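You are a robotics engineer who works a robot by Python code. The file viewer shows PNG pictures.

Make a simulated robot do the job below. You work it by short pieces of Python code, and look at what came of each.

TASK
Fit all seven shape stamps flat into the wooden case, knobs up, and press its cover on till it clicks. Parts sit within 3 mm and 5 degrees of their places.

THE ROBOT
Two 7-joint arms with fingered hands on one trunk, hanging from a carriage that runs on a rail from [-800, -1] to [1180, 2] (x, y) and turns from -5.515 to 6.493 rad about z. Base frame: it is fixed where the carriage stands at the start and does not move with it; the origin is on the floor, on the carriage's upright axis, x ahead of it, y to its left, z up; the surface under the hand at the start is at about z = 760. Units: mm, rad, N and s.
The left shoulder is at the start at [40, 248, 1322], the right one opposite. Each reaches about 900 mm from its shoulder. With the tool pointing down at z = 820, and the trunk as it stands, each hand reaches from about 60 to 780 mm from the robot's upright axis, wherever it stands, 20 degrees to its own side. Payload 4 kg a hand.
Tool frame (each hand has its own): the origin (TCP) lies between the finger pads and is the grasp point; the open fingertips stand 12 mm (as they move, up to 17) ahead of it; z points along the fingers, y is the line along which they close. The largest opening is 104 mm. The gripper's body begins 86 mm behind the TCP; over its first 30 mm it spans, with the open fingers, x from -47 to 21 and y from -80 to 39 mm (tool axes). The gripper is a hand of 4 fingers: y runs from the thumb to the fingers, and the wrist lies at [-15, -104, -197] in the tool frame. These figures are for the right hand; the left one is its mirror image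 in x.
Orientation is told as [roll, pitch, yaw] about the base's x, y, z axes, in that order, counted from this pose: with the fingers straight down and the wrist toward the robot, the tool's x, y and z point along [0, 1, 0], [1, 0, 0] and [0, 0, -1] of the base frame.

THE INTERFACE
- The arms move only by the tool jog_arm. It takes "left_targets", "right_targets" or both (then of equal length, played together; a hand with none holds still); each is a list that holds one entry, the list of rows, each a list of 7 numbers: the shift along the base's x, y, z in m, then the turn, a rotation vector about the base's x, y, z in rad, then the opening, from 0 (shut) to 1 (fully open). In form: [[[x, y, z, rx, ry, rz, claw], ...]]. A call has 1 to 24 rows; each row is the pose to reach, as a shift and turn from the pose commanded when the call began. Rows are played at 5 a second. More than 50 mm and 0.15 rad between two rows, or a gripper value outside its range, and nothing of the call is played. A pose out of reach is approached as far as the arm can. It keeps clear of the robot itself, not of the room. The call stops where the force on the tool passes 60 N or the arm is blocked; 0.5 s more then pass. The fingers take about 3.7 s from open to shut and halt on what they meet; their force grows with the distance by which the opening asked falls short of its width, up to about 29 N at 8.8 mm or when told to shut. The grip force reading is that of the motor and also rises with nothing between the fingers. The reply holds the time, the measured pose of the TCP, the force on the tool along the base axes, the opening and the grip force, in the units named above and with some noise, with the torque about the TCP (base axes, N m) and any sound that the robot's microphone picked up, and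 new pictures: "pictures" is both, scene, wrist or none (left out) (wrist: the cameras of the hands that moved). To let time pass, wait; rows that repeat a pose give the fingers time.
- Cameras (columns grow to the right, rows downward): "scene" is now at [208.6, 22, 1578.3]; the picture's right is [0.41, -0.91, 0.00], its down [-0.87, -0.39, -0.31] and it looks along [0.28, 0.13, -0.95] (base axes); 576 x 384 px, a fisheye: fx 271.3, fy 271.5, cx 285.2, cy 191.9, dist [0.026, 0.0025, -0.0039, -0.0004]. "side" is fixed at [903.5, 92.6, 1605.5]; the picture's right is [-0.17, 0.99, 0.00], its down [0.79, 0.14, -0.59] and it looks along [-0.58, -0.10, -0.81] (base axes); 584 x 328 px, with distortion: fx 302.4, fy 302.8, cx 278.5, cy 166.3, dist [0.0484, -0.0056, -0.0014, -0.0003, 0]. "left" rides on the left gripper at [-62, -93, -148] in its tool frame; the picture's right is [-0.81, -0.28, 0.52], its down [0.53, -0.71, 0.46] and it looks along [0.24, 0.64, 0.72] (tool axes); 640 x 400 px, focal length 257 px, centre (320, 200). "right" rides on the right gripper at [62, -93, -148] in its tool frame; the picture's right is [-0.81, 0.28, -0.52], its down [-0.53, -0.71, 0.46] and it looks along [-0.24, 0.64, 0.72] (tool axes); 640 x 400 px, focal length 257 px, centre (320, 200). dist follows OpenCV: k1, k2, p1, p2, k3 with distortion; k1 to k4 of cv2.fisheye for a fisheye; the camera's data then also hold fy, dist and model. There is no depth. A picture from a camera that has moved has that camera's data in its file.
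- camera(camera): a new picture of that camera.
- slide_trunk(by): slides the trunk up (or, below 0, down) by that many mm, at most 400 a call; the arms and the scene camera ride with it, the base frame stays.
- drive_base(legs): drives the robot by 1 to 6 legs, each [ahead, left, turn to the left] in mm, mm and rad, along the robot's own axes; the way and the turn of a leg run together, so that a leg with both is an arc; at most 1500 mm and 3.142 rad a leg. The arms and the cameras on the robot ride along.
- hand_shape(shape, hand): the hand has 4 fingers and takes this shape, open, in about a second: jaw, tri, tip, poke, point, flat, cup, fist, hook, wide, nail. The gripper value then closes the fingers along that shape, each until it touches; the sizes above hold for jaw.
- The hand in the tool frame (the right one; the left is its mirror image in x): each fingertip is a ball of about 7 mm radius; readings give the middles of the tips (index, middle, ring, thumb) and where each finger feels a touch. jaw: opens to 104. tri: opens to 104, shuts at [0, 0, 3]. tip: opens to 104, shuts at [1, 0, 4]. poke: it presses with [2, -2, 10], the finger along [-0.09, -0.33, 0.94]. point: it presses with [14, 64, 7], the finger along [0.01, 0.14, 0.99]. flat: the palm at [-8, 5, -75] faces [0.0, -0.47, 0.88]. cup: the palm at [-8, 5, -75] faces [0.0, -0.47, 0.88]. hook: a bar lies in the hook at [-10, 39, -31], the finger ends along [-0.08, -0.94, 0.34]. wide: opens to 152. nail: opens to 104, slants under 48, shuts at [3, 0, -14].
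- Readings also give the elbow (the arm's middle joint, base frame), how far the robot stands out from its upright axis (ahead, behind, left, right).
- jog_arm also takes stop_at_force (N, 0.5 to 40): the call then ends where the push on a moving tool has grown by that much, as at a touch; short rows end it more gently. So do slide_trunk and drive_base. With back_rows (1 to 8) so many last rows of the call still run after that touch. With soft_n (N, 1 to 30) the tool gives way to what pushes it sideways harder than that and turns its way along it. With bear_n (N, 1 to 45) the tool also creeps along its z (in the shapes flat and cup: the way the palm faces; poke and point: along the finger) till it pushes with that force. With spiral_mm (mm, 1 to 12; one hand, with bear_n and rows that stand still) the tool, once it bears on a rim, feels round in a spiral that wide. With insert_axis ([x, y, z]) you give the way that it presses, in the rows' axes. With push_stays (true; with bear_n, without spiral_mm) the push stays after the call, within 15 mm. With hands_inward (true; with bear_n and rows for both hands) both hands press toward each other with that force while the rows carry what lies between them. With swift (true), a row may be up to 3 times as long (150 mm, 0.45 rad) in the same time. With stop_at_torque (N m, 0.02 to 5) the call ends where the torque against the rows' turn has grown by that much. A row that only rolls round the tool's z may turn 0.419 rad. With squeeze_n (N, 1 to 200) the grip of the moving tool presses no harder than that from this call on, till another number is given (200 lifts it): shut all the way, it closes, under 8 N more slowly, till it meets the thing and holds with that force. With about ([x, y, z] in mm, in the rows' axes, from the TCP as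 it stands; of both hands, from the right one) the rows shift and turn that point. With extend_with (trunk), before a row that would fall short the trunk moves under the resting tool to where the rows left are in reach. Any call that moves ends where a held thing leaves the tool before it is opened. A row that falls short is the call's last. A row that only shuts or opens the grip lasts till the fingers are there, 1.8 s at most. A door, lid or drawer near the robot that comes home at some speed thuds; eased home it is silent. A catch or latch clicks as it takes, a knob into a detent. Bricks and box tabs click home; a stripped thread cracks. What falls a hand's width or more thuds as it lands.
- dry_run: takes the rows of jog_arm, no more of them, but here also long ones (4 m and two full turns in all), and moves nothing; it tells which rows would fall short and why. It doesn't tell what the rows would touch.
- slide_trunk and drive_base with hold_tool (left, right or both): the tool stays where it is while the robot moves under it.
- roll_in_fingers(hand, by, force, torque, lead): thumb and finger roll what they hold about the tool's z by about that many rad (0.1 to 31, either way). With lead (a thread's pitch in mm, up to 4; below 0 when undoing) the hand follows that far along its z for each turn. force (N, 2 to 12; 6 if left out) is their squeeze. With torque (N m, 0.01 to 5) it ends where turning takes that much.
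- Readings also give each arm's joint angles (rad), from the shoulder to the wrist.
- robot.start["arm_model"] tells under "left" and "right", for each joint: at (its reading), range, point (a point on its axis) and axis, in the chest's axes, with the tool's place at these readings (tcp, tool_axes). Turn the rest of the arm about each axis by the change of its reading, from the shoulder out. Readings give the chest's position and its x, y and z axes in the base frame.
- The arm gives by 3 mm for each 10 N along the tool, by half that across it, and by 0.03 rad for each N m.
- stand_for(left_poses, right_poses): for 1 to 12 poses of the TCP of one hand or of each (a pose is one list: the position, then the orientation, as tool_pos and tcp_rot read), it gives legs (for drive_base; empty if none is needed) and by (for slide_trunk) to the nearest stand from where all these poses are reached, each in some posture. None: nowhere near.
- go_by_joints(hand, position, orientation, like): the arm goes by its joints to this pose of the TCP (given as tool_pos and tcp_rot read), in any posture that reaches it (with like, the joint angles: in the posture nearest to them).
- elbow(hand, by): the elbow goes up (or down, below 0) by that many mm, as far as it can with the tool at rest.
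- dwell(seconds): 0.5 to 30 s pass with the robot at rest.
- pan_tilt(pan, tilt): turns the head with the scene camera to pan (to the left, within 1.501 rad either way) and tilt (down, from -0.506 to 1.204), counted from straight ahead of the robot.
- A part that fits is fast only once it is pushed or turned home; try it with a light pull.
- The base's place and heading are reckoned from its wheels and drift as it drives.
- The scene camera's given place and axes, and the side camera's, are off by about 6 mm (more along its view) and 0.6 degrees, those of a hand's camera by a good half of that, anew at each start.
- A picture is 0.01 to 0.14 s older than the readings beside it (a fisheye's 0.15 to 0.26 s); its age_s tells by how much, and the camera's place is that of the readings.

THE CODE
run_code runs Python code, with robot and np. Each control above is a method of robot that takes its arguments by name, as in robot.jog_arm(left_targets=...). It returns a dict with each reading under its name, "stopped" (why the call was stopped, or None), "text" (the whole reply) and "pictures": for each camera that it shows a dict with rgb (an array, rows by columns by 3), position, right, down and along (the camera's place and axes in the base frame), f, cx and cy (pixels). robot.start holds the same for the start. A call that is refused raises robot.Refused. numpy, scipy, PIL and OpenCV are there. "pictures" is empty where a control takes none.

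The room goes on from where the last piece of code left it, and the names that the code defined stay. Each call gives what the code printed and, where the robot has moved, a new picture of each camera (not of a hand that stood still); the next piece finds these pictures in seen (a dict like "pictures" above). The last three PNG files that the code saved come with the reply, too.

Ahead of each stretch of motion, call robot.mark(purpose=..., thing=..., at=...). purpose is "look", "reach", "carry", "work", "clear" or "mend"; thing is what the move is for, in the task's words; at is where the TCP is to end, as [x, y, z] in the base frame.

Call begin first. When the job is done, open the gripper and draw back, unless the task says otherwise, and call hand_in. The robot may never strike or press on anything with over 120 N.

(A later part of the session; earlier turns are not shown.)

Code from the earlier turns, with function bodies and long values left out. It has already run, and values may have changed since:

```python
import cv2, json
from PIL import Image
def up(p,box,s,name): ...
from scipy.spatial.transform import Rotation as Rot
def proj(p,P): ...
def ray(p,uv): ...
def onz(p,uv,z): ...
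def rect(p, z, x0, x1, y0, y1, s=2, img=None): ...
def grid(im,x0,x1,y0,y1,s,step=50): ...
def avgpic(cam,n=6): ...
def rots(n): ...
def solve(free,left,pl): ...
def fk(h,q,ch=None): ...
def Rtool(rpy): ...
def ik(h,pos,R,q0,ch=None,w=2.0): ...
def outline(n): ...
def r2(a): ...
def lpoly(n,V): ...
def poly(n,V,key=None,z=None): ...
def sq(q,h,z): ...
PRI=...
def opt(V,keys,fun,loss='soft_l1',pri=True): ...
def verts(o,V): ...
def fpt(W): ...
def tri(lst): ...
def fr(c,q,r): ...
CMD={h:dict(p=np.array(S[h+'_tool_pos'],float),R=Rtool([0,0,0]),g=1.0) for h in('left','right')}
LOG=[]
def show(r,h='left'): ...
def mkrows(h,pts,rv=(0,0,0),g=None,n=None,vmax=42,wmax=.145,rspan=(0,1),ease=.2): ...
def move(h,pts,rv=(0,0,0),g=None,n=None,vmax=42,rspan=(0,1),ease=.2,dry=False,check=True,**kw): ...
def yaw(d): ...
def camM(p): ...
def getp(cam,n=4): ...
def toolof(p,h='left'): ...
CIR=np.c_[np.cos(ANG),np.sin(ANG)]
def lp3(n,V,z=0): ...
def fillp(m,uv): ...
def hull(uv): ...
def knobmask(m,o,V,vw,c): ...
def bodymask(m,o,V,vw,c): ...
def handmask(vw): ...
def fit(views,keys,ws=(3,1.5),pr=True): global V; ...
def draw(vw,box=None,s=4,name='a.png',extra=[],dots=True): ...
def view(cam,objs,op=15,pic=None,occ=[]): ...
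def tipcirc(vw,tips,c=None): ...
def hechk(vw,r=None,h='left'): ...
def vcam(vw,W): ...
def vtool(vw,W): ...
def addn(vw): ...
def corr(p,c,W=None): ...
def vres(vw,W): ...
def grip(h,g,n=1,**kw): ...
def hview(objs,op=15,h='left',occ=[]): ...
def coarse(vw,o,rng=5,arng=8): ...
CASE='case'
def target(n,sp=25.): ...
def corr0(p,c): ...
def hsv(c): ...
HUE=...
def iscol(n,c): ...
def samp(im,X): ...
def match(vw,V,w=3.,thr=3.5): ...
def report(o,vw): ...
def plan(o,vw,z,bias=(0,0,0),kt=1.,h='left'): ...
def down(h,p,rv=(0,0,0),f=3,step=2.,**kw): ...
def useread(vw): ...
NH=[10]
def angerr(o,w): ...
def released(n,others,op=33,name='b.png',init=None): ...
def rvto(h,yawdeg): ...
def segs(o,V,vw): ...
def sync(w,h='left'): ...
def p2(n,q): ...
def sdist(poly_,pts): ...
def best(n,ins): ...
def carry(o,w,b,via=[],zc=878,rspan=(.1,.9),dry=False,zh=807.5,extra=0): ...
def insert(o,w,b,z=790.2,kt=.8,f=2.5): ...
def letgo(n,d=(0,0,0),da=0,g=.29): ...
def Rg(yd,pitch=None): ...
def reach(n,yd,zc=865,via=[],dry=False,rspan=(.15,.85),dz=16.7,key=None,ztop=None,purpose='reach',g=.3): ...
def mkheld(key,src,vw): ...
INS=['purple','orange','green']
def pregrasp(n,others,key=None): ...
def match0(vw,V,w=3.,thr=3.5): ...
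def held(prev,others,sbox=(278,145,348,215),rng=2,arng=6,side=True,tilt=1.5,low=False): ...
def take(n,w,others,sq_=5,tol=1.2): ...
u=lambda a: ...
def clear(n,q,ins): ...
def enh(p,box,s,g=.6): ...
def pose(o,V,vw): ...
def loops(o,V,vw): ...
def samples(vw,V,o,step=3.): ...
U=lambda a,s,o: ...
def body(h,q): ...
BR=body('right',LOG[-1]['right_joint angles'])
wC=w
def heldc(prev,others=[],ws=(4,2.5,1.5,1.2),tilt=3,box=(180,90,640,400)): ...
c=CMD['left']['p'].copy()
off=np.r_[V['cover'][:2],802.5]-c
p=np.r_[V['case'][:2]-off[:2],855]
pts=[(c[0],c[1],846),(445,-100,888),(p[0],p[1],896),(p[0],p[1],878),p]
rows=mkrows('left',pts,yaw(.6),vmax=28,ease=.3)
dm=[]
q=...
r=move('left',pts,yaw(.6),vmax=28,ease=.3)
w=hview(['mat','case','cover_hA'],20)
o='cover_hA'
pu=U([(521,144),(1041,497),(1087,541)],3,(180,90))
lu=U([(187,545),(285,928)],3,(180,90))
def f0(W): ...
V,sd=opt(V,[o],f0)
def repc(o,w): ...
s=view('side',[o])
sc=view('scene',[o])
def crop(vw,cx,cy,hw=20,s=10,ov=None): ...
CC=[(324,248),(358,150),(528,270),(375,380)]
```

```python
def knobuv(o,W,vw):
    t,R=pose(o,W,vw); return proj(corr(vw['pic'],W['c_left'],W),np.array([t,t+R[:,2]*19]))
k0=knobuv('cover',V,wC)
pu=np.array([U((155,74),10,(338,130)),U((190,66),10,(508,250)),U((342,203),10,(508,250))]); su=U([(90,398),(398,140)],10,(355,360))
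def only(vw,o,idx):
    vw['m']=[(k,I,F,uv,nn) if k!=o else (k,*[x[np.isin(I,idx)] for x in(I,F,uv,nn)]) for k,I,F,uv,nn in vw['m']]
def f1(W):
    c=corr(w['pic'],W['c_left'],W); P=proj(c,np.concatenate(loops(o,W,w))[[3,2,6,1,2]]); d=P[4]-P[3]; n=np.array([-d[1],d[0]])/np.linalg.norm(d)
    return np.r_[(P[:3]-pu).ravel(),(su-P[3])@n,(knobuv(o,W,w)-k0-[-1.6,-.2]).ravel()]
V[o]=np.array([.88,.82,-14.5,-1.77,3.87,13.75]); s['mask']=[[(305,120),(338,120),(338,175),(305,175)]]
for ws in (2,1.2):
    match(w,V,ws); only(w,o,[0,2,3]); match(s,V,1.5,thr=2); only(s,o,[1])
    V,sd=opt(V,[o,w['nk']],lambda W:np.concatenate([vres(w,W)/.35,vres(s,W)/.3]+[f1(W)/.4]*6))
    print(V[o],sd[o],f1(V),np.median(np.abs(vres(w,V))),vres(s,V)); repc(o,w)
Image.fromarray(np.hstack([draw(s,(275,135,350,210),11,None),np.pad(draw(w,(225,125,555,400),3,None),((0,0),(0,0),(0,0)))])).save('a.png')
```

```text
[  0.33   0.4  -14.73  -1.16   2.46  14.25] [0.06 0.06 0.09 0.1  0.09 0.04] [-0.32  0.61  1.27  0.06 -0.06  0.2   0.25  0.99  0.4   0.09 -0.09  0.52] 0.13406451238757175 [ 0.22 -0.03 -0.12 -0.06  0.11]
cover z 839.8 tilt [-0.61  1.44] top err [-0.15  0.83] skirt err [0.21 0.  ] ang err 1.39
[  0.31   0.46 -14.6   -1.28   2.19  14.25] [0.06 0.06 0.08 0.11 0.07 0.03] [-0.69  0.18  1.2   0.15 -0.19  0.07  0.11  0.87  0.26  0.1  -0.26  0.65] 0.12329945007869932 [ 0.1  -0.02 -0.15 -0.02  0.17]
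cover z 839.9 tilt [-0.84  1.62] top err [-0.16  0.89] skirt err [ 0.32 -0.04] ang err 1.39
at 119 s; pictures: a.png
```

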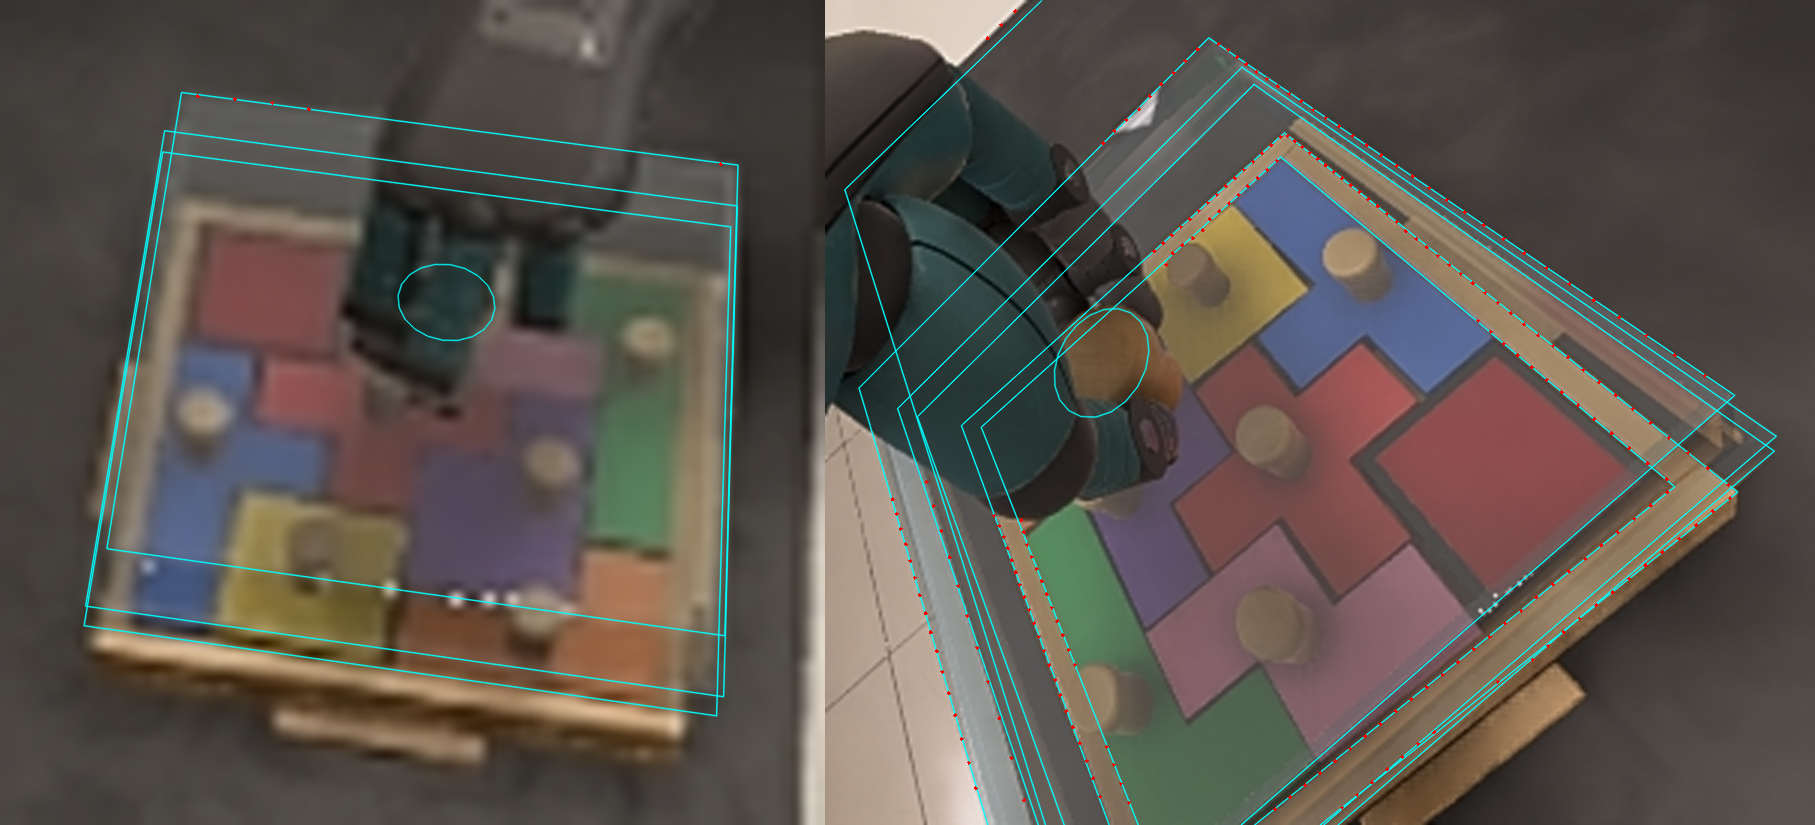

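```python
def planc(o,w,z,kt=1.):
    t,R=pose(o,V,w); tp,Rt=vtool(w,V); R1=Rot.from_rotvec(np.cross(R[:,2],[0,0,1])*kt).as_matrix(); R2=R1@R
    D=Rot.from_euler('z',V[CASE][2]-np.degrees(np.arctan2(R2[1,0],R2[0,0])),degrees=True).as_matrix()@R1
    new=np.r_[V[CASE][:2],z-33]+D@(tp-(t-33*R[:,2])); rv=Rot.from_matrix(D).as_rotvec(); print('shift',new-tp,'turn',np.degrees(rv)); sync(w); return new,rv
def heldc(prev,ws=(1.5,1.2),sig=(.7,.7,.7,1.,1.,2.)):
    global V
    NH[0]+=1; o='cover_h%d'%NH[0]; V[o]=V[prev].copy(); PRI[o]=(V[prev].copy(),np.array(sig))
    w=hview(['mat','case'],20); fit([w],[w['nk']],(2,1.2),pr=False); w['objs'].append(o); w['mask']=[[(300,255),(352,255),(352,305),(290,310),(270,300)]]
    s=view('side',[o]); s['tool']=vtool(w,V); s['mask']=[[(305,120),(338,120),(338,175),(305,175)]]
    for x in ws:
        match(w,V,x); only(w,o,[0,2,3]); match(s,V,1.,thr=2); only(s,o,[1])
        V,sd=opt(V,[o,w['nk']],lambda W:np.concatenate([vres(w,W)/.35,vres(s,W)/.4]))
    print(V[o],sd[o],V[w['nk']]); repc(o,w)
    Image.fromarray(np.hstack([draw(s,(275,135,350,210),11,None),draw(w,(225,125,555,400),3,None)])).save('a.png'); return o,w
p,rv=planc(o,w,824.5)
r=move('left',[p+[0,0,7],p],rv,n=4)
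oA,wA_=o,w
o,w=heldc(o,sig=(.3,.3,.2,.4,.4,2))
```

```text
shift [  0.36  -1.28 -15.43] turn [ 1.63  0.82 -1.38]
stop: None | t 120.3 | pos [329.5, 99.7, 839.0] rot [0.02, -0.04, -0.241] F [0.3, -0.1, -2.4] T [0.01, -0.03, 0.03] open 18.2 gf 9.5
  tips [[-9.4, 15.2, 3.9], [8.2, 15.6, 4.3], [24.6, -3.4, -67.0], [-0.3, -17.0, 2.7]] q [0.262, 0.827, -1.258, 2.208, -0.157, -1.187, 1.194] elbow [111.7, 468.2, 1090.2] chest [0.2, -0.4, 1321.9]
   {'left_touch': [[-5.6, 12.1, -0.2], [6.4, 14.2, 0.3], None, [0.3, -12.5, -2.0]], "left joints allow a turn about the tool's z of": [4.887, -1.745]}
[  0.43   0.66 -14.67  -1.75   2.72  12.37] [0.25 0.09 0.11 0.17 0.13 0.06] [ 0.17  0.74 -0.16  0.   -0.03 -0.04]
cover z 824.5 tilt [0.51 0.49] top err [ 0.53 -0.33] skirt err [ 0.24 -0.61] ang err -1.63
at 120 s; pictures: scene, left, side, a.png
```

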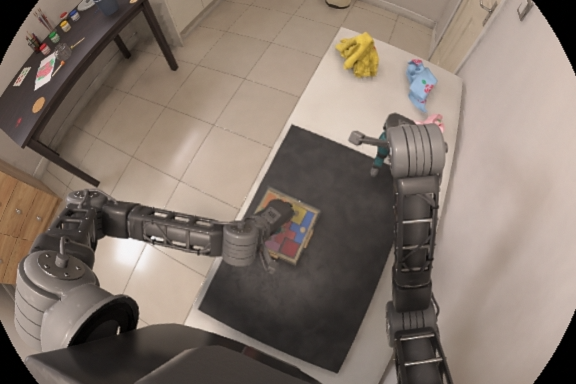

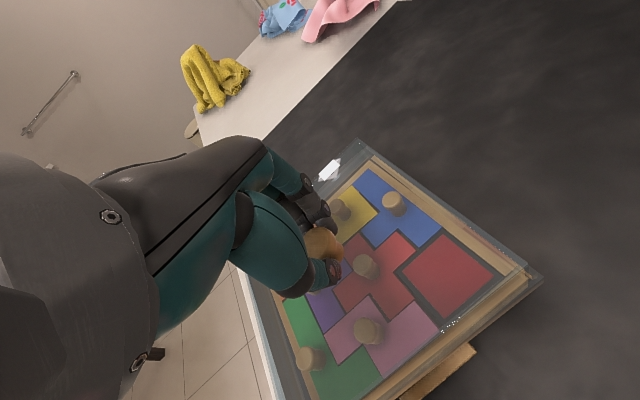

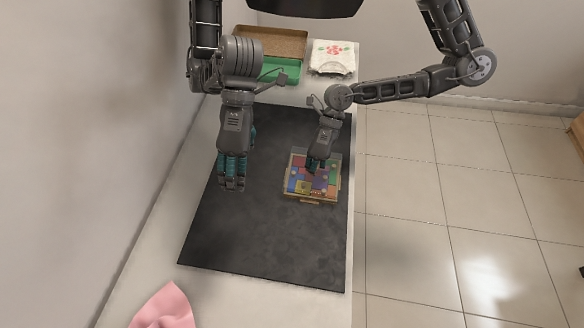

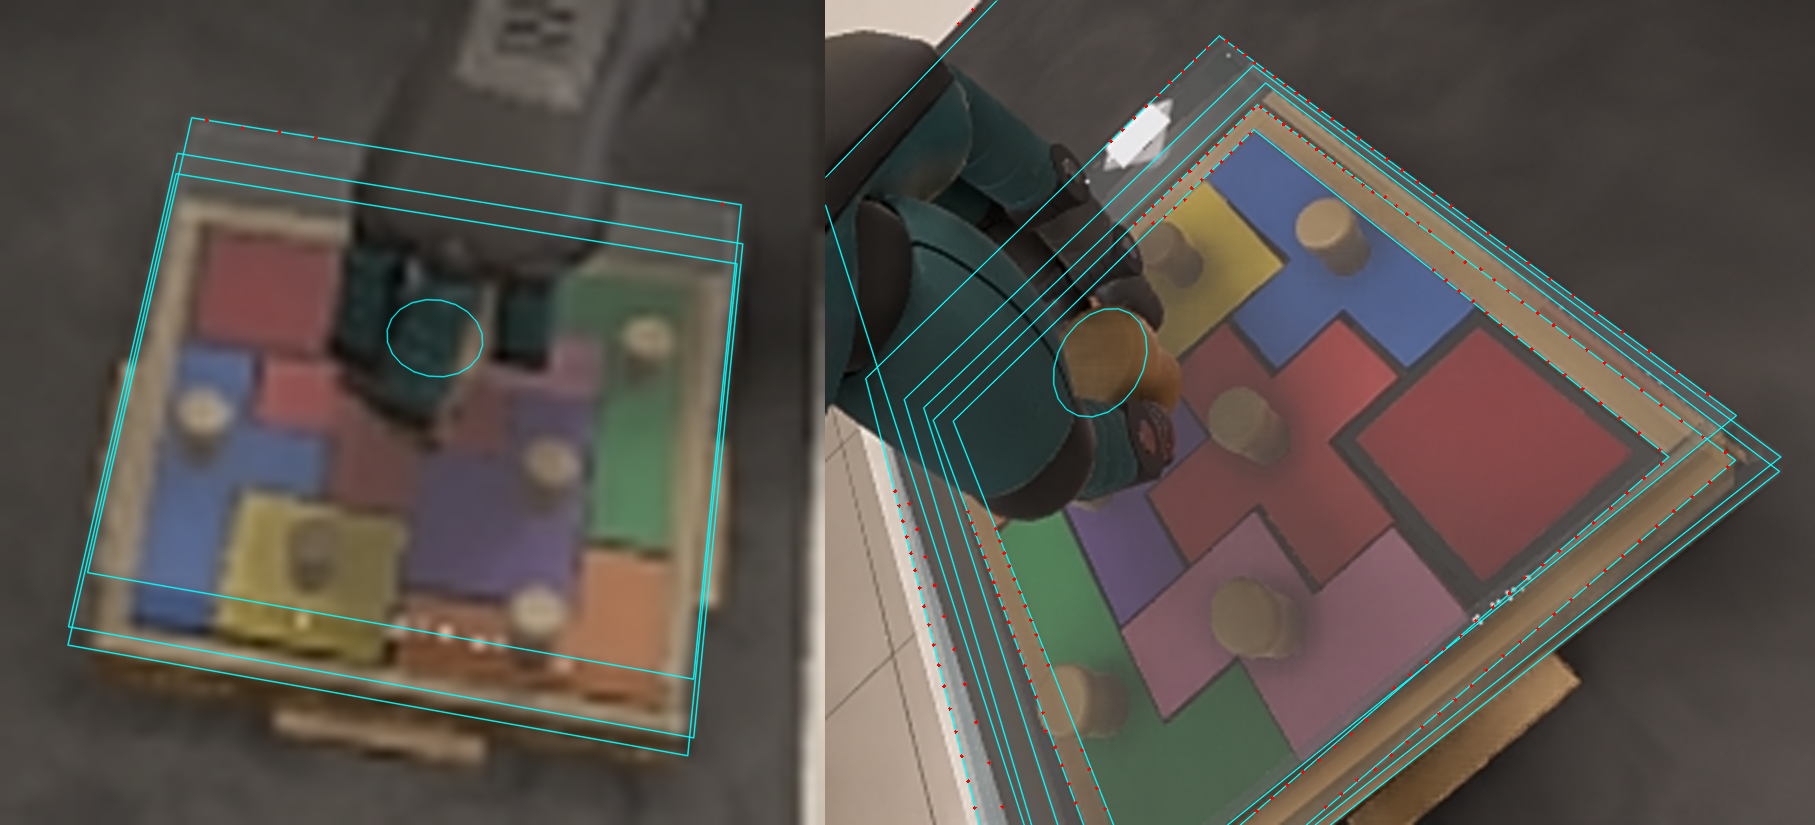

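```python
o,w=heldc(o,sig=(.3,.3,.2,.4,.4,2))
p,rv=planc(o,w,823.5,kt=.3)
r=move('left',[p],rv*.85,n=5)
o,w=heldc(o,ws=(2.5,1.5,1.2),sig=(.3,.3,.2,.4,.4,2))
```

```text
[  0.63   0.77 -14.64  -1.9    2.89  12.33] [0.25 0.09 0.11 0.17 0.13 0.06] [ 0.19  0.74 -0.17  0.   -0.03 -0.04]
cover z 824.5 tilt [0.71 0.59] top err [ 0.76 -0.27] skirt err [ 0.35 -0.61] ang err -1.67
shift [-0.51  0.43 -1.03] turn [ 0.18 -0.21  1.67]
stop: None | t 121.7 | pos [329.2, 100.1, 837.5] rot [0.023, -0.037, -0.22] F [0.5, 0.4, -1.1] T [-0.01, 0.01, 0.0] open 18.2 gf 10.5
  tips [[-9.4, 15.2, 3.9], [8.2, 15.6, 4.3], [24.6, -3.4, -67.0], [-0.3, -17.0, 2.7]] q [0.255, 0.817, -1.255, 2.206, -0.164, -1.21, 1.206] elbow [109.0, 464.6, 1088.0] chest [0.3, -0.4, 1321.9]
   {'left_touch': [[-5.6, 12.6, -0.6], [6.7, 12.7, 0.4], None, [1.6, -12.0, -2.2]], "left joints allow a turn about the tool's z of": [4.887, -1.745]}
[  0.79   0.83 -14.62  -2.08   3.07  12.25] [0.25 0.09 0.11 0.17 0.13 0.06] [ 0.27  0.11  0.06  0.   -0.01 -0.03]
cover z 824.0 tilt [1.07 0.53] top err [0.07 0.18] skirt err [-0.55 -0.13] ang err -0.41
at 122 s; pictures: scene, side, a.png
```

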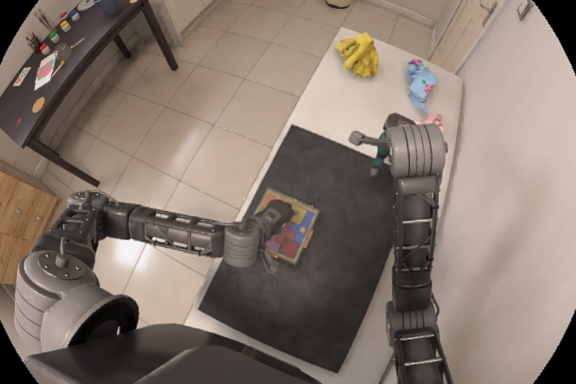

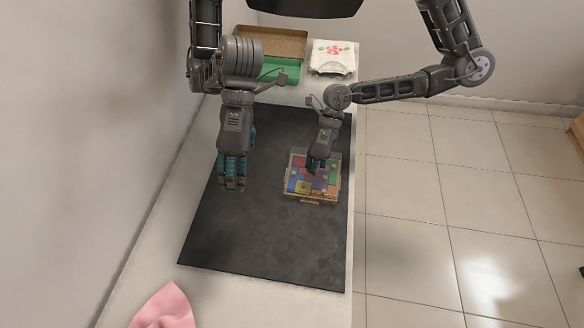

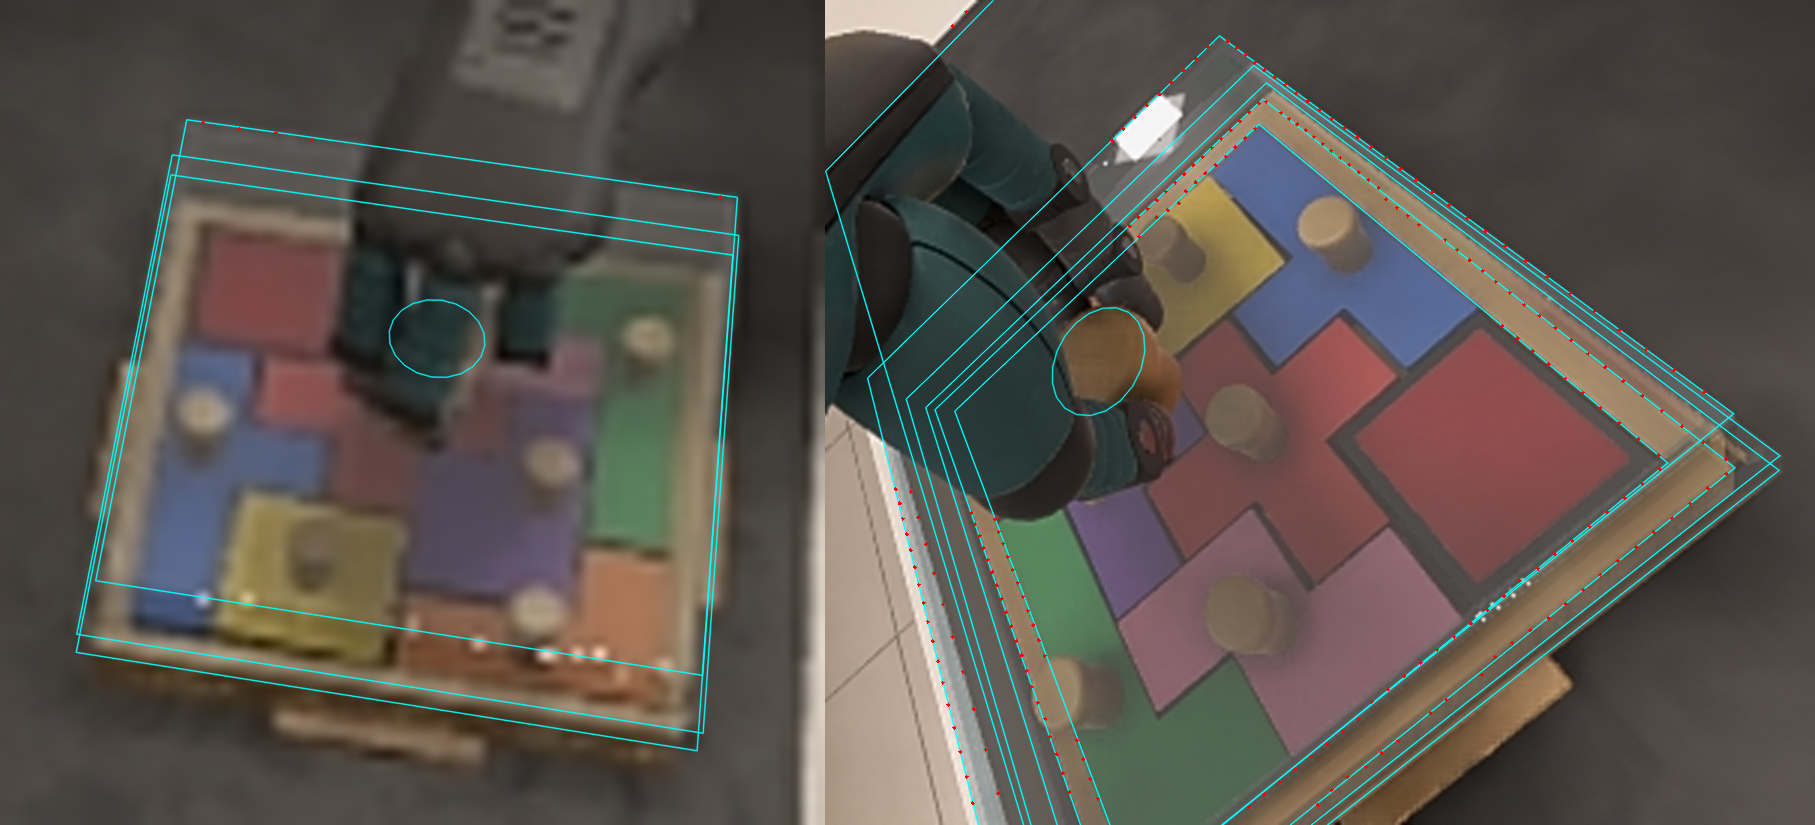

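```python
rows=[[.0002,0,-.0015*i+.001,0,0,float(np.radians(.4)),0.] for i in range(1,11)]
r=robot.jog_arm(left_targets=[rows],stop_at_force=5); LOG.append(r); show(r)
V[o][:5]=(V[o][:5]+V[oA][:5])/2
o,w=heldc(o,ws=(3,1.5,1.2),sig=(.3,.5,.8,1,1,2))
```

```text
stop: stopped in row 10 (left hand): the force on the tool changed by as much as was asked; the commanded pose now lies on the row's line, as far along as the tool got | t 124.2 | pos [328.8, 99.1, 829.9] rot [0.023, -0.037, -0.211] F [-0.5, -0.2, 0.8] T [0.0, -0.04, 0.0] open 17.4 gf 9.8
  tips [[-8.6, 14.4, 3.0], [8.6, 15.1, 3.9], [24.6, -3.4, -67.0], [-0.6, -15.8, 2.7]] q [0.244, 0.805, -1.255, 2.182, -0.18, -1.199, 1.216] elbow [110.1, 460.7, 1085.2] chest [0.2, -0.4, 1321.8]
   {'left_touch': [[-5.8, 10.8, -0.5], [7.3, 10.9, 2.3], None, [-0.2, -12.0, -1.6]], "left joints allow a turn about the tool's z of": [4.887, -1.745], 'stopped in row 10 (left hand)': "the force on the tool changed by as much as was asked; the commanded pose now lies on the row's line, as far along as the tool got"}
[  0.49   0.55 -15.8   -1.7    2.41  12.55] [0.27 0.1  0.14 0.2  0.14 0.06] [ 0.16  0.62  0.21 -0.01 -0.04 -0.15]
cover z 814.7 tilt [0.34 0.32] top err [-0.17 -0.58] skirt err [-0.36 -0.77] ang err 0.22
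at 124 s; pictures: scene, left, side, a.png
```

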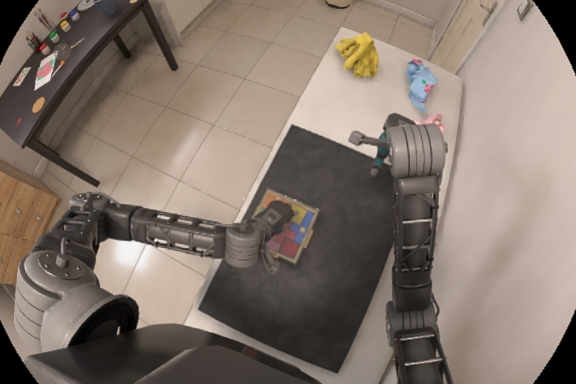

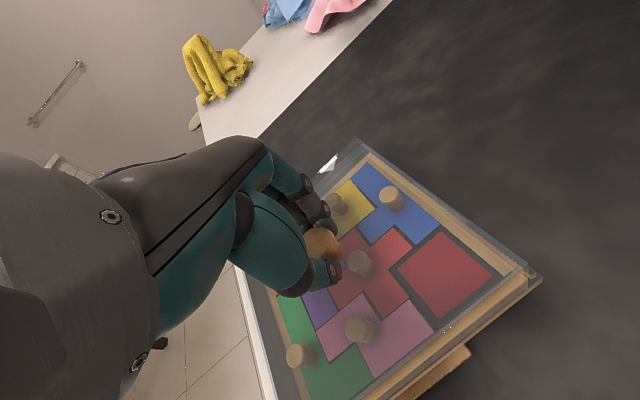

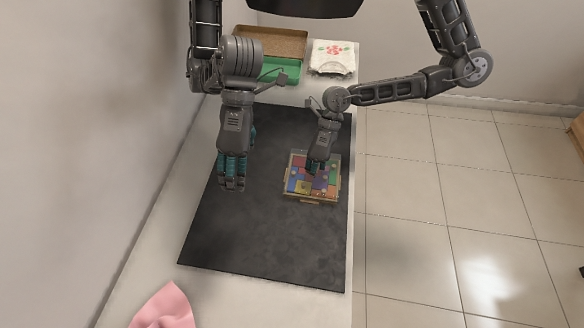

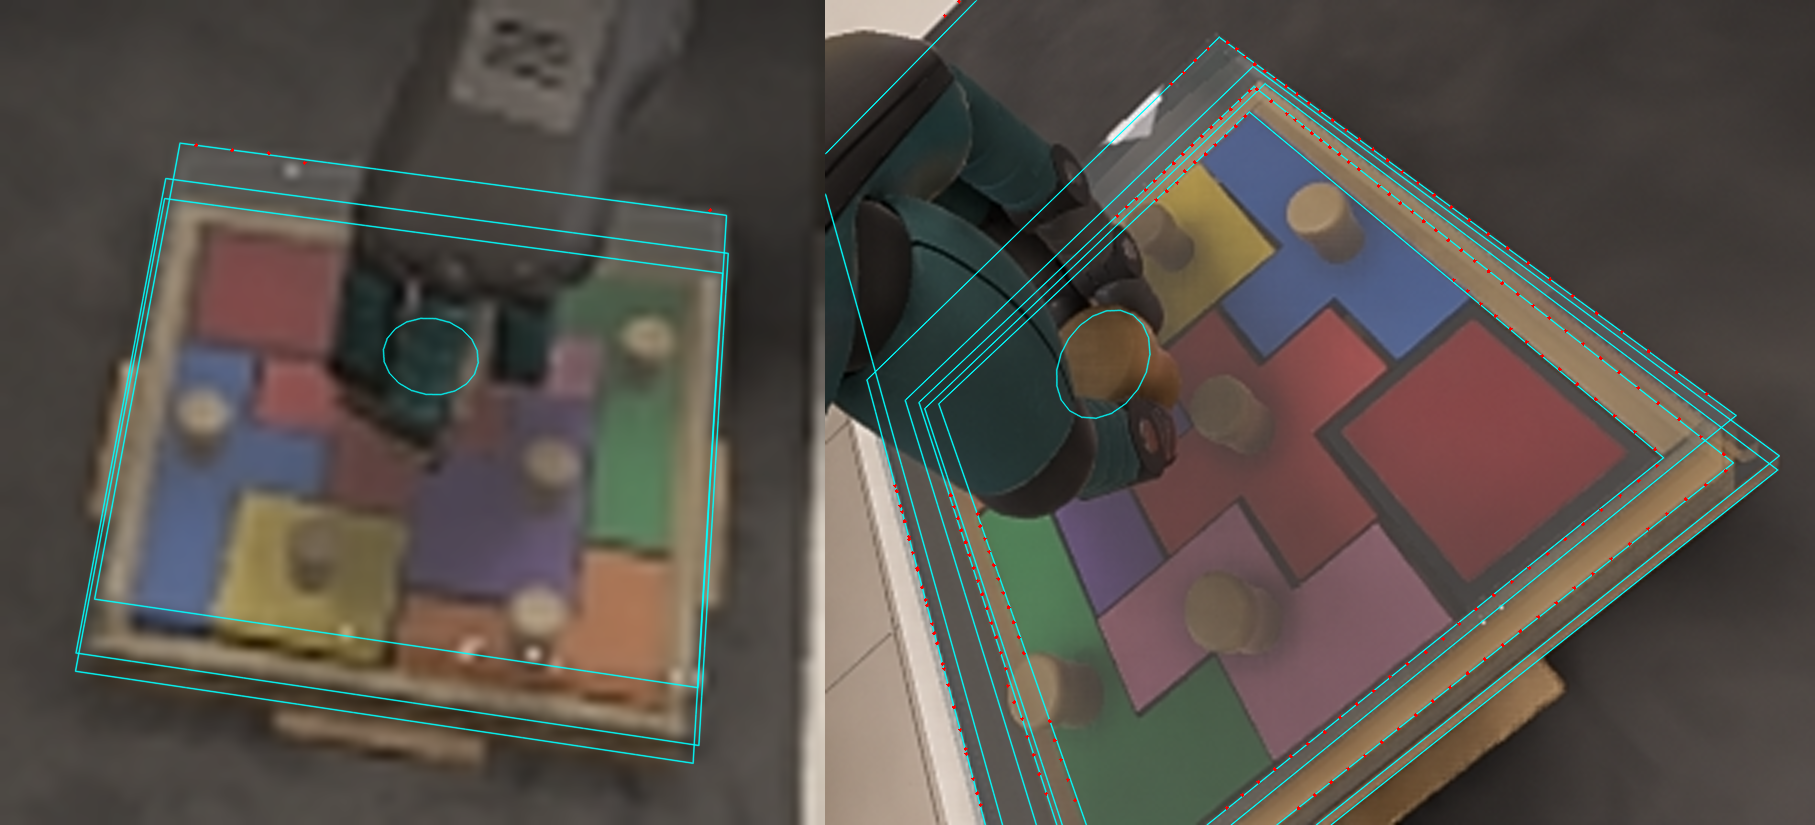

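```python
robot.mark(purpose='work',thing='cover',at=[329,100,822])
rows=[[0,.0003,-.002*i,0,0,0,0.] for i in range(1,11)]
r=robot.jog_arm(left_targets=[rows],stop_at_force=22); LOG.append(r); show(r); print([l for l in r['text'].split('\n') if 'sound' in l or 'click' in l or 'hear' in l])
o,w=heldc(o,ws=(3,1.5,1.2),sig=(.5,.7,2,1.5,1.5,2))
```

```text
stop: stopped in row 7 (left hand): the force on the tool changed by as much as was asked; the commanded pose now lies on the row's line, as far along as the tool got | t 126.1 | pos [328.5, 99.3, 829.3] rot [0.023, -0.037, -0.213] F [-1.3, -0.4, -2.0] T [0.0, -0.03, -0.03] open 17.6 gf 10.1
  tips [[-7.9, 14.3, 3.7], [7.7, 15.1, 2.8], [24.6, -3.4, -67.0], [-0.7, -15.8, 1.8]] q [0.239, 0.801, -1.25, 2.176, -0.182, -1.196, 1.213] elbow [105.1, 458.7, 1083.1] chest [0.2, -0.4, 1321.5]
   {'left_touch': [[-6.1, 11.0, 2.3], [7.2, 10.6, 1.3], None, [-0.5, -12.5, -1.8]], "left joints allow a turn about the tool's z of": [4.887, -1.745], 'heard': 'snap', 'stopped in row 7 (left hand)': "the force on the tool changed by as much as was asked; the commanded pose now lies on the row's line, as far along as the tool got"}
['heard: snap']
[  0.68   0.6  -14.6   -1.3    2.56  12.6 ] [0.39 0.11 0.17 0.23 0.15 0.06] [ 0.18  0.53  0.12 -0.05 -0.02 -0.28]
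cover z 814.2 tilt [ 0.45 -0.06] top err [-0.01 -0.68] skirt err [-0.27 -0.65] ang err 0.12
at 126 s; pictures: scene, side, a.png
```

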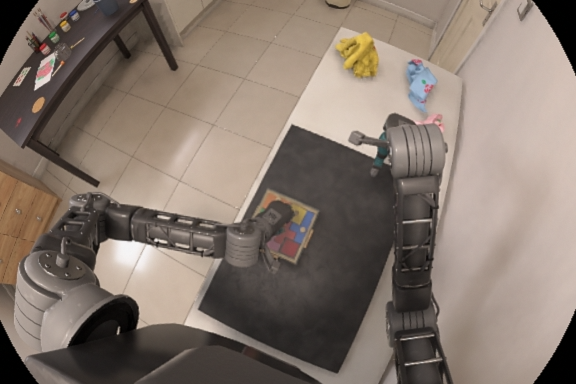

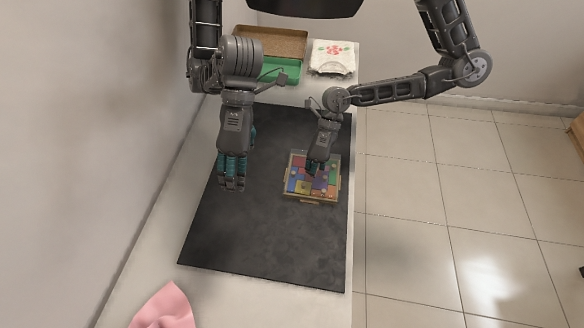

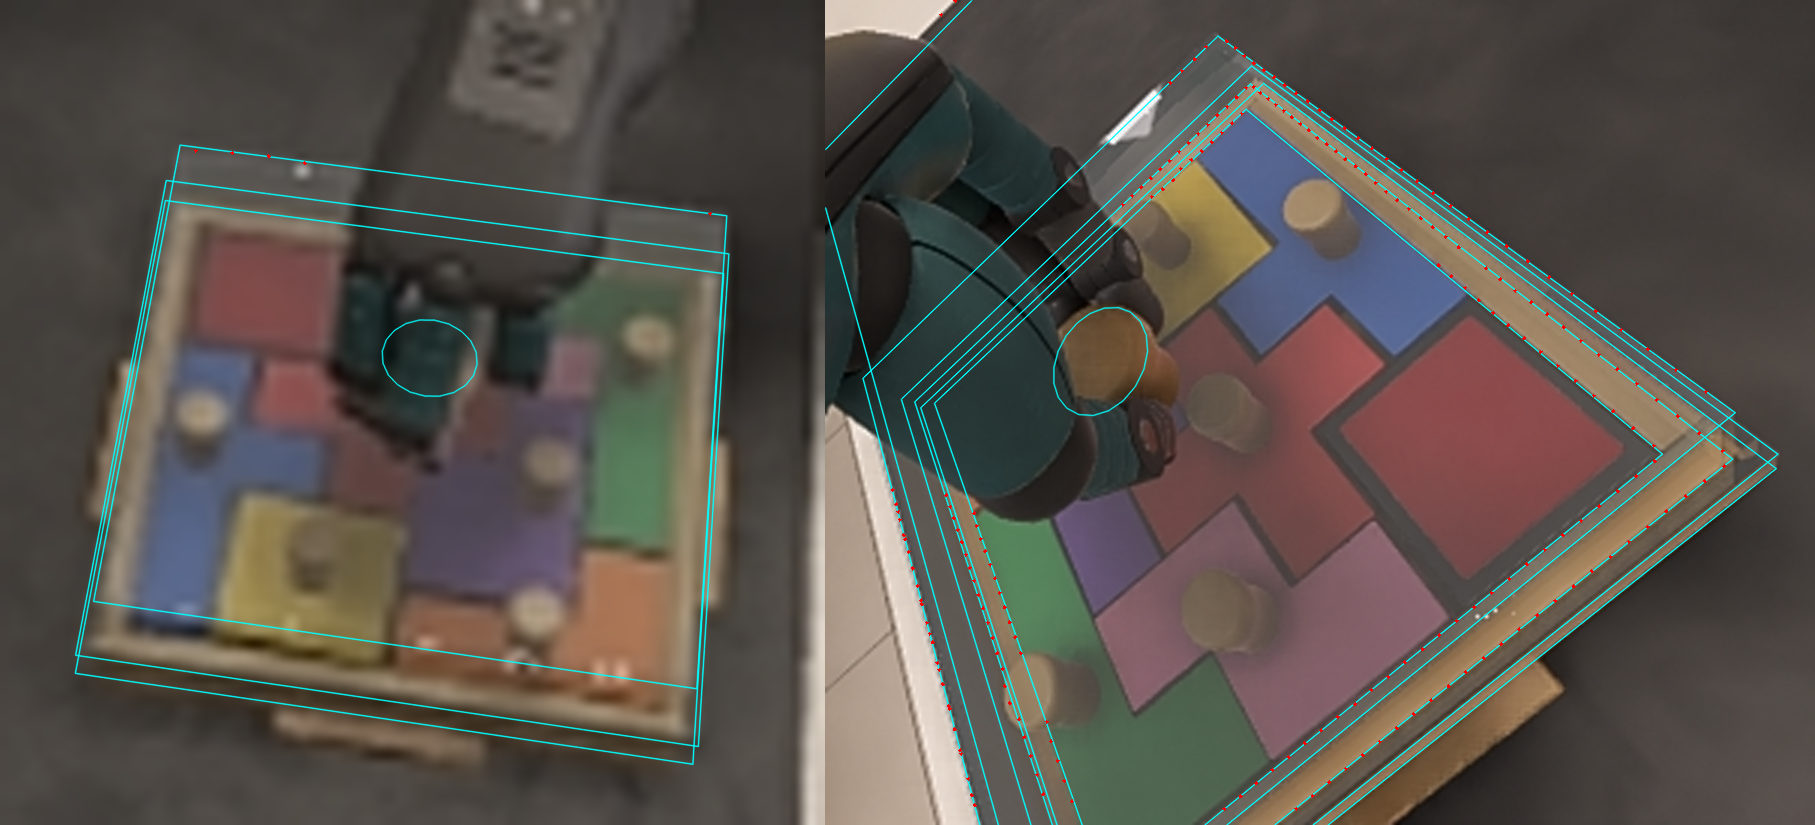

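```python
s0=getp('side',6); oS,wS=o,w
rows=[[0,0,z,0,0,0,0.] for z in (.001,.002,.003,.003,.003,.003)]
r=robot.jog_arm(left_targets=[rows],stop_at_force=5); LOG.append(r); show(r)
o,w=heldc(o,ws=(3,1.5,1.2),sig=(.5,.7,2,1.5,1.5,2))
s1=getp('side',6)
Image.fromarray(np.hstack([cv2.resize(v['pic']['rgb'][235:400,390:560],None,fx=5,fy=5,interpolation=cv2.INTER_CUBIC) for v in (wS,w)])).save('b.png')
```

```text
stop: None | t 127.5 | pos [330.7, 100.6, 830.1] rot [0.023, -0.037, -0.211] F [0.6, 0.4, -6.6] T [-0.05, 0.0, 0.0] open 17.7 gf 10.2
  tips [[-7.9, 14.3, 3.7], [9.9, 16.1, 3.1], [24.6, -3.4, -67.0], [-0.1, -14.0, 2.2]] q [0.239, 0.805, -1.248, 2.18, -0.18, -1.197, 1.211] elbow [108.6, 460.7, 1084.6] chest [0.1, -0.5, 1321.8]
   {'left_mean force': [0.02, -0.16, -5.55], 'left_touch': [[-6.1, 11.8, 1.7], [7.2, 12.1, 1.5], None, [0.9, -10.9, -1.7]], 'right_mean force': [-0.08, 0.08, -0.04], "left joints allow a turn about the tool's z of": [4.887, -1.745]}
[  0.1    0.83 -15.65  -2.36   3.23  13.28] [0.42 0.11 0.18 0.24 0.15 0.06] [-0.47  0.   -1.95 -0.14 -0.24 -0.02]
cover z 812.9 tilt [1.07 0.87] top err [-0.19  0.34] skirt err [-0.81 -0.17] ang err 1.05
at 128 s; pictures: scene, side, a.png, b.png
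```

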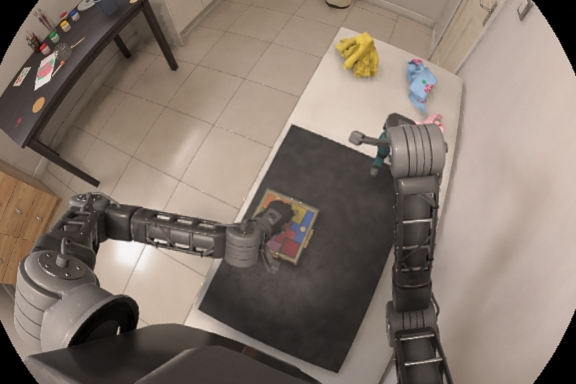

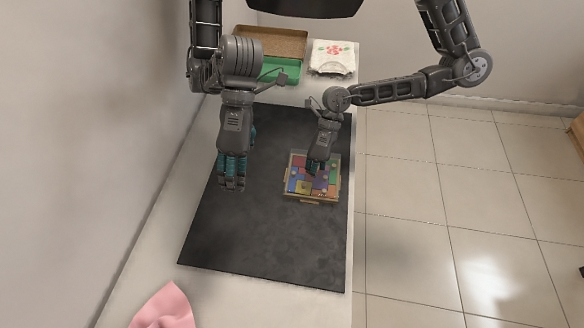

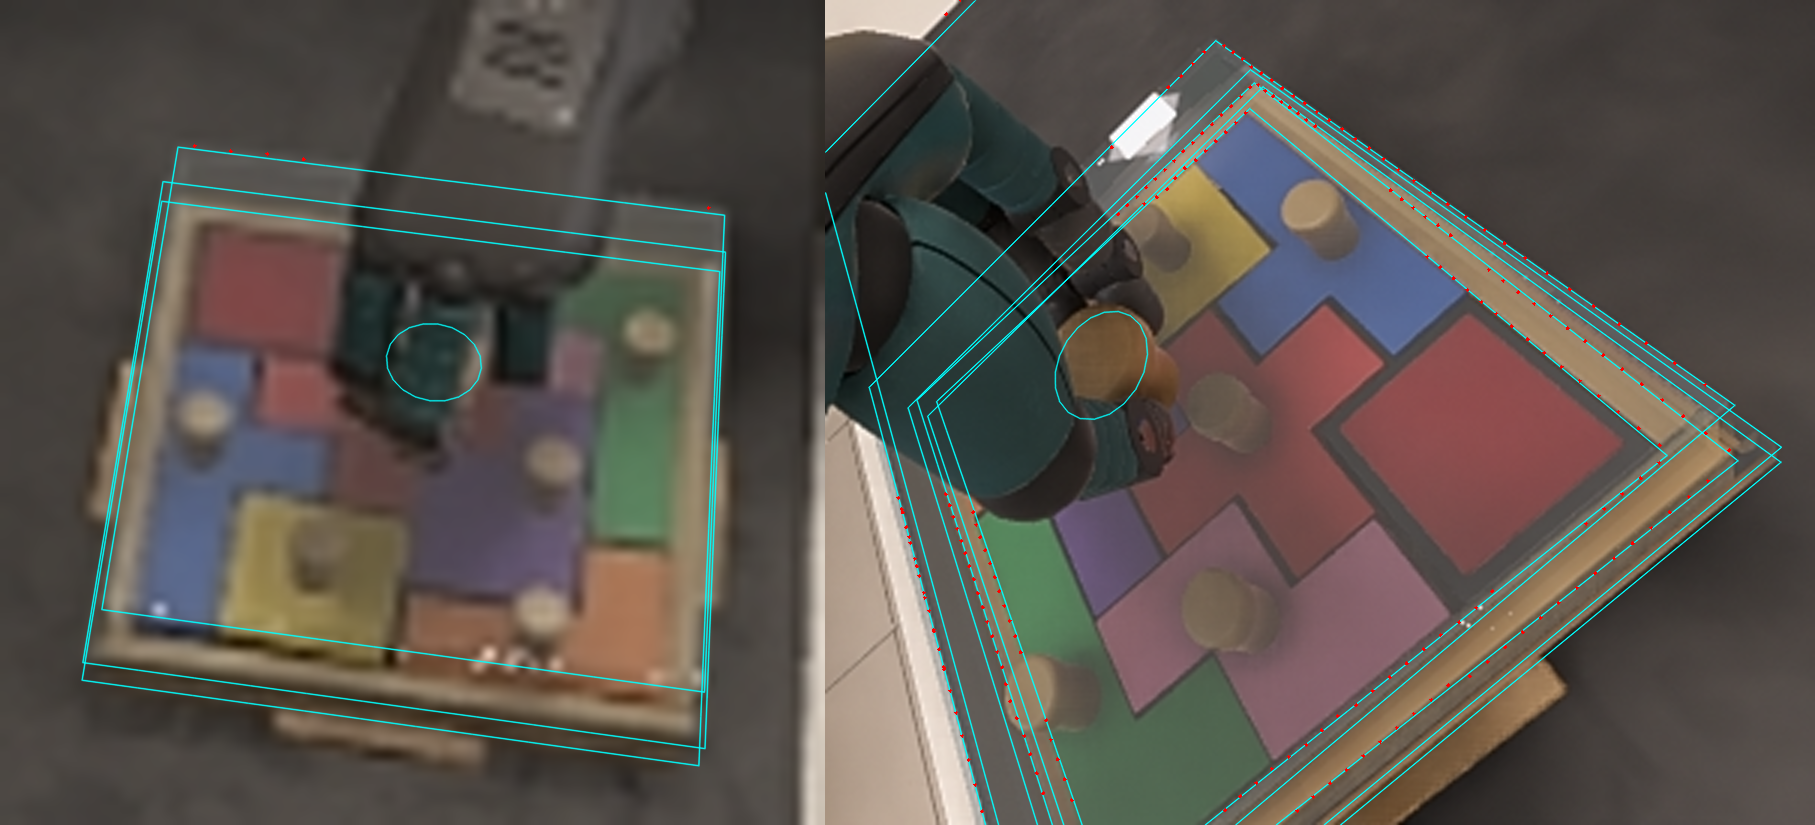

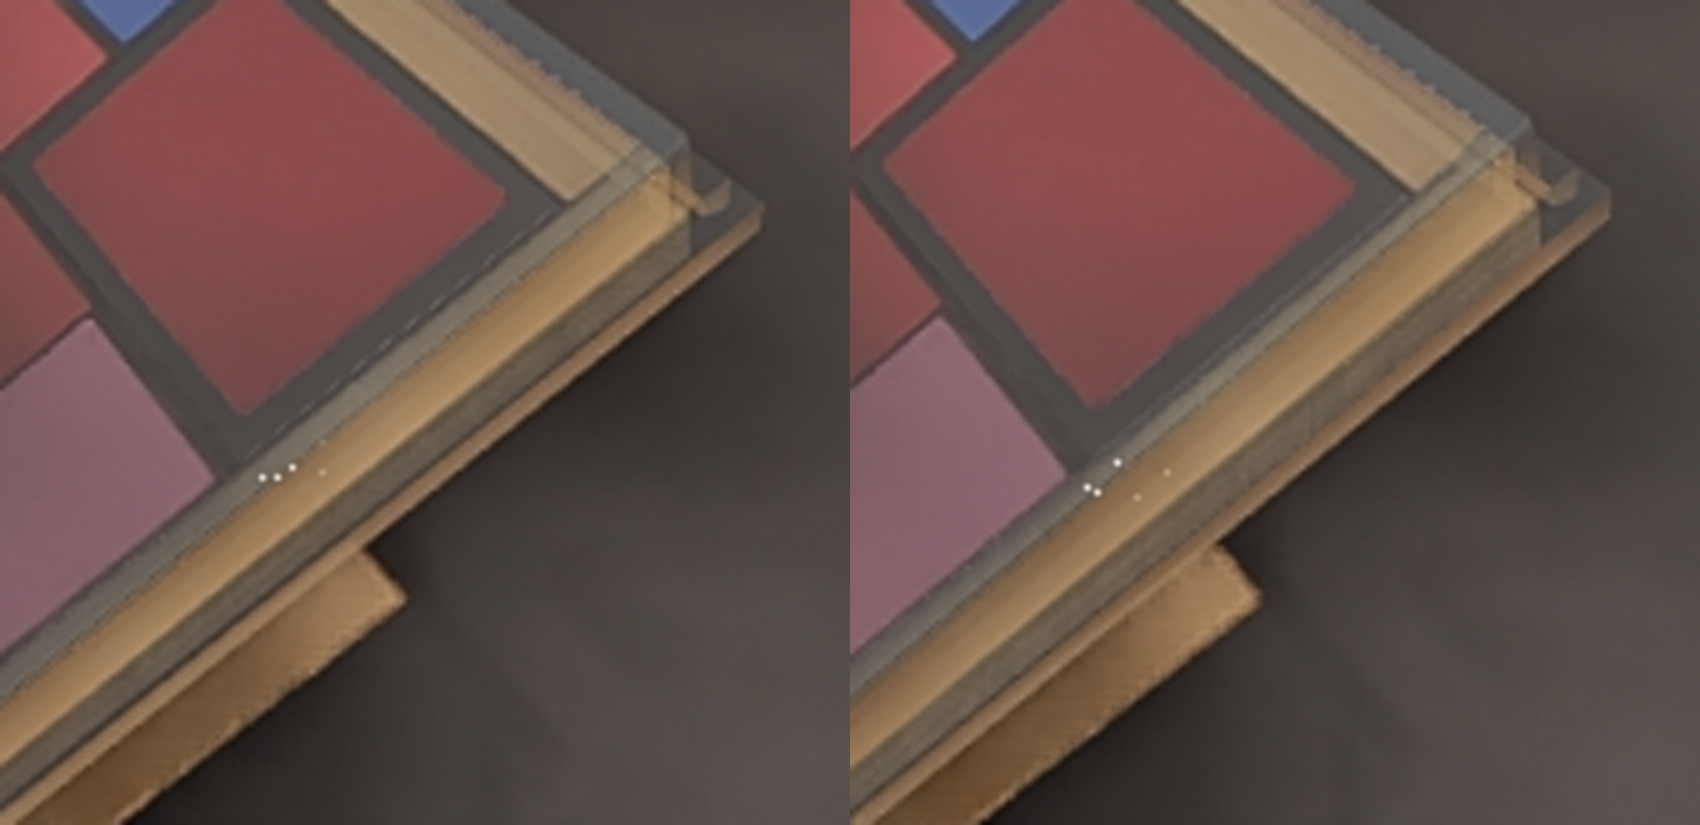

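```python
robot.mark(purpose='clear',thing='cover',at=[320,215,960])
rows=[[0,0,-.0015,0,0,0,0.],[0,0,-.0032,0,0,0,0.],[0,0,-.0032,0,0,0,0.],[0,0,-.0032,0,0,0,.44]]
r=robot.jog_arm(left_targets=[rows]); LOG.append(r); show(r)
assert r['left_opening']>38
CMD['left'].update(p=np.array(r['left_tool_pos']),R=Rtool(r['left_tcp_rot']),g=.44); c=CMD['left']['p']
rows=mkrows('left',[(c[0],c[1],880),(c[0],c[1],930),(320,215,960)],g=1.0,vmax=30,ease=.3)
for x in rows:
    if x[2]<.035: x[6]=.44
r=robot.jog_arm(left_targets=[rows]); LOG.append(r); show(r); CMD['left']['g']=1.
V['case_f']=V['case'].copy(); CASE='case_f'
for k in HUE: HUE[k]=(HUE[k][0],HUE[k][1]*1.4,.15 if k not in('orange','yellow') else .3)
w=hview(['mat','case_f']+[n+'_in' for n in INS],100); s=view('side',['case_f']+[n+'_in' for n in INS])
fit([w],[w['nk']],(2,1.5),pr=False); fit([w],[w['nk'],'case_f']+[n+'_in' for n in INS],(1.5,1.2),pr=False); print(V['case_f'])
for n in INS: report(n+'_in',w)
Bx=(225,435,-5,205); cw=corr(w['pic'],V['c_left'])
Image.fromarray(np.hstack([rect(cw,789.8,*Bx,4),rect(corr(s['pic'],V['c_side']),789.8,*Bx,4)])).save('a.png'); up(w['pic'],(340,130,640,400),4,'b.png')
```

```text
stop: None | t 129.6 | pos [330.6, 99.8, 828.1] rot [0.024, -0.035, -0.21] F [1.5, -0.1, 2.8] T [-0.01, 0.09, 0.05] open 49.8 gf 0.0
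  tips [[-7.0, 29.7, 3.5], [8.8, 30.2, 3.9], [24.7, -7.4, -54.8], [0.7, -36.3, 2.7]] q [0.239, 0.801, -1.246, 2.175, -0.175, -1.194, 1.21] elbow [107.0, 463.8, 1084.6] chest [0.6, -0.4, 1321.9]
   {'left_mean force': [0.14, -0.07, 1.64], 'left_touch': [None, None, None, [-4.3, -40.3, 11.6]], 'right_mean force': [-0.03, -0.1, 0.09], "left joints allow a turn about the tool's z of": [4.887, -1.745]}
stop: None | t 131.5 | pos [326.2, 148.2, 939.0] rot [0.02, -0.036, -0.211] F [0.6, -1.0, 0.7] T [-0.04, -0.01, -0.01] open 97.5 gf 0.0
  tips [[-7.9, 54.8, 3.1], [7.5, 59.4, 3.9], [24.8, -7.2, -56.2], [-1.1, -58.3, 1.5]] q [0.286, 1.051, -1.101, 2.512, 0.054, -1.306, 1.155] elbow [104.8, 517.4, 1149.5] chest [-0.8, 0.3, 1321.6]
   {'left hand out of reach, approached as far as the arm can': 'row 7 (row 7: joint 4 at its end (1 is at the shoulder); short by 23.0 mm and 0.0 rad)', "left joints allow a turn about the tool's z of": [5.061, -1.571]}
[330.87 101.48   0.77]
purple_in at [342.52 139.17 789.78] tilt [0. 0.] err [-0.35  0.03] ang err -1.22
orange_in at [394.25 140.74 789.78] tilt [0. 0.] err [1.39 0.92] ang err -0.01
green_in at [292.17 164.32 789.78] tilt [0. 0.] err [-0.36  0.86] ang err -0.14
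pink_in at [280.3  114.86 789.78] tilt [0. 0.] err [-0.4   1.56] ang err -0.49
red_in at [317.92  89.07 789.78] tilt [0. 0.] err [-0.62  0.26] ang err -0.22
blue_in at [343.77  37.98 789.78] tilt [0. 0.] err [-0.44 -1.18] ang err -0.07
yellow_in at [381.08  76.38 789.78] tilt [0. 0.] err [-0.12 -0.78] ang err -2.55
at 135 s; pictures: scene, left, side, a.png, b.png
```

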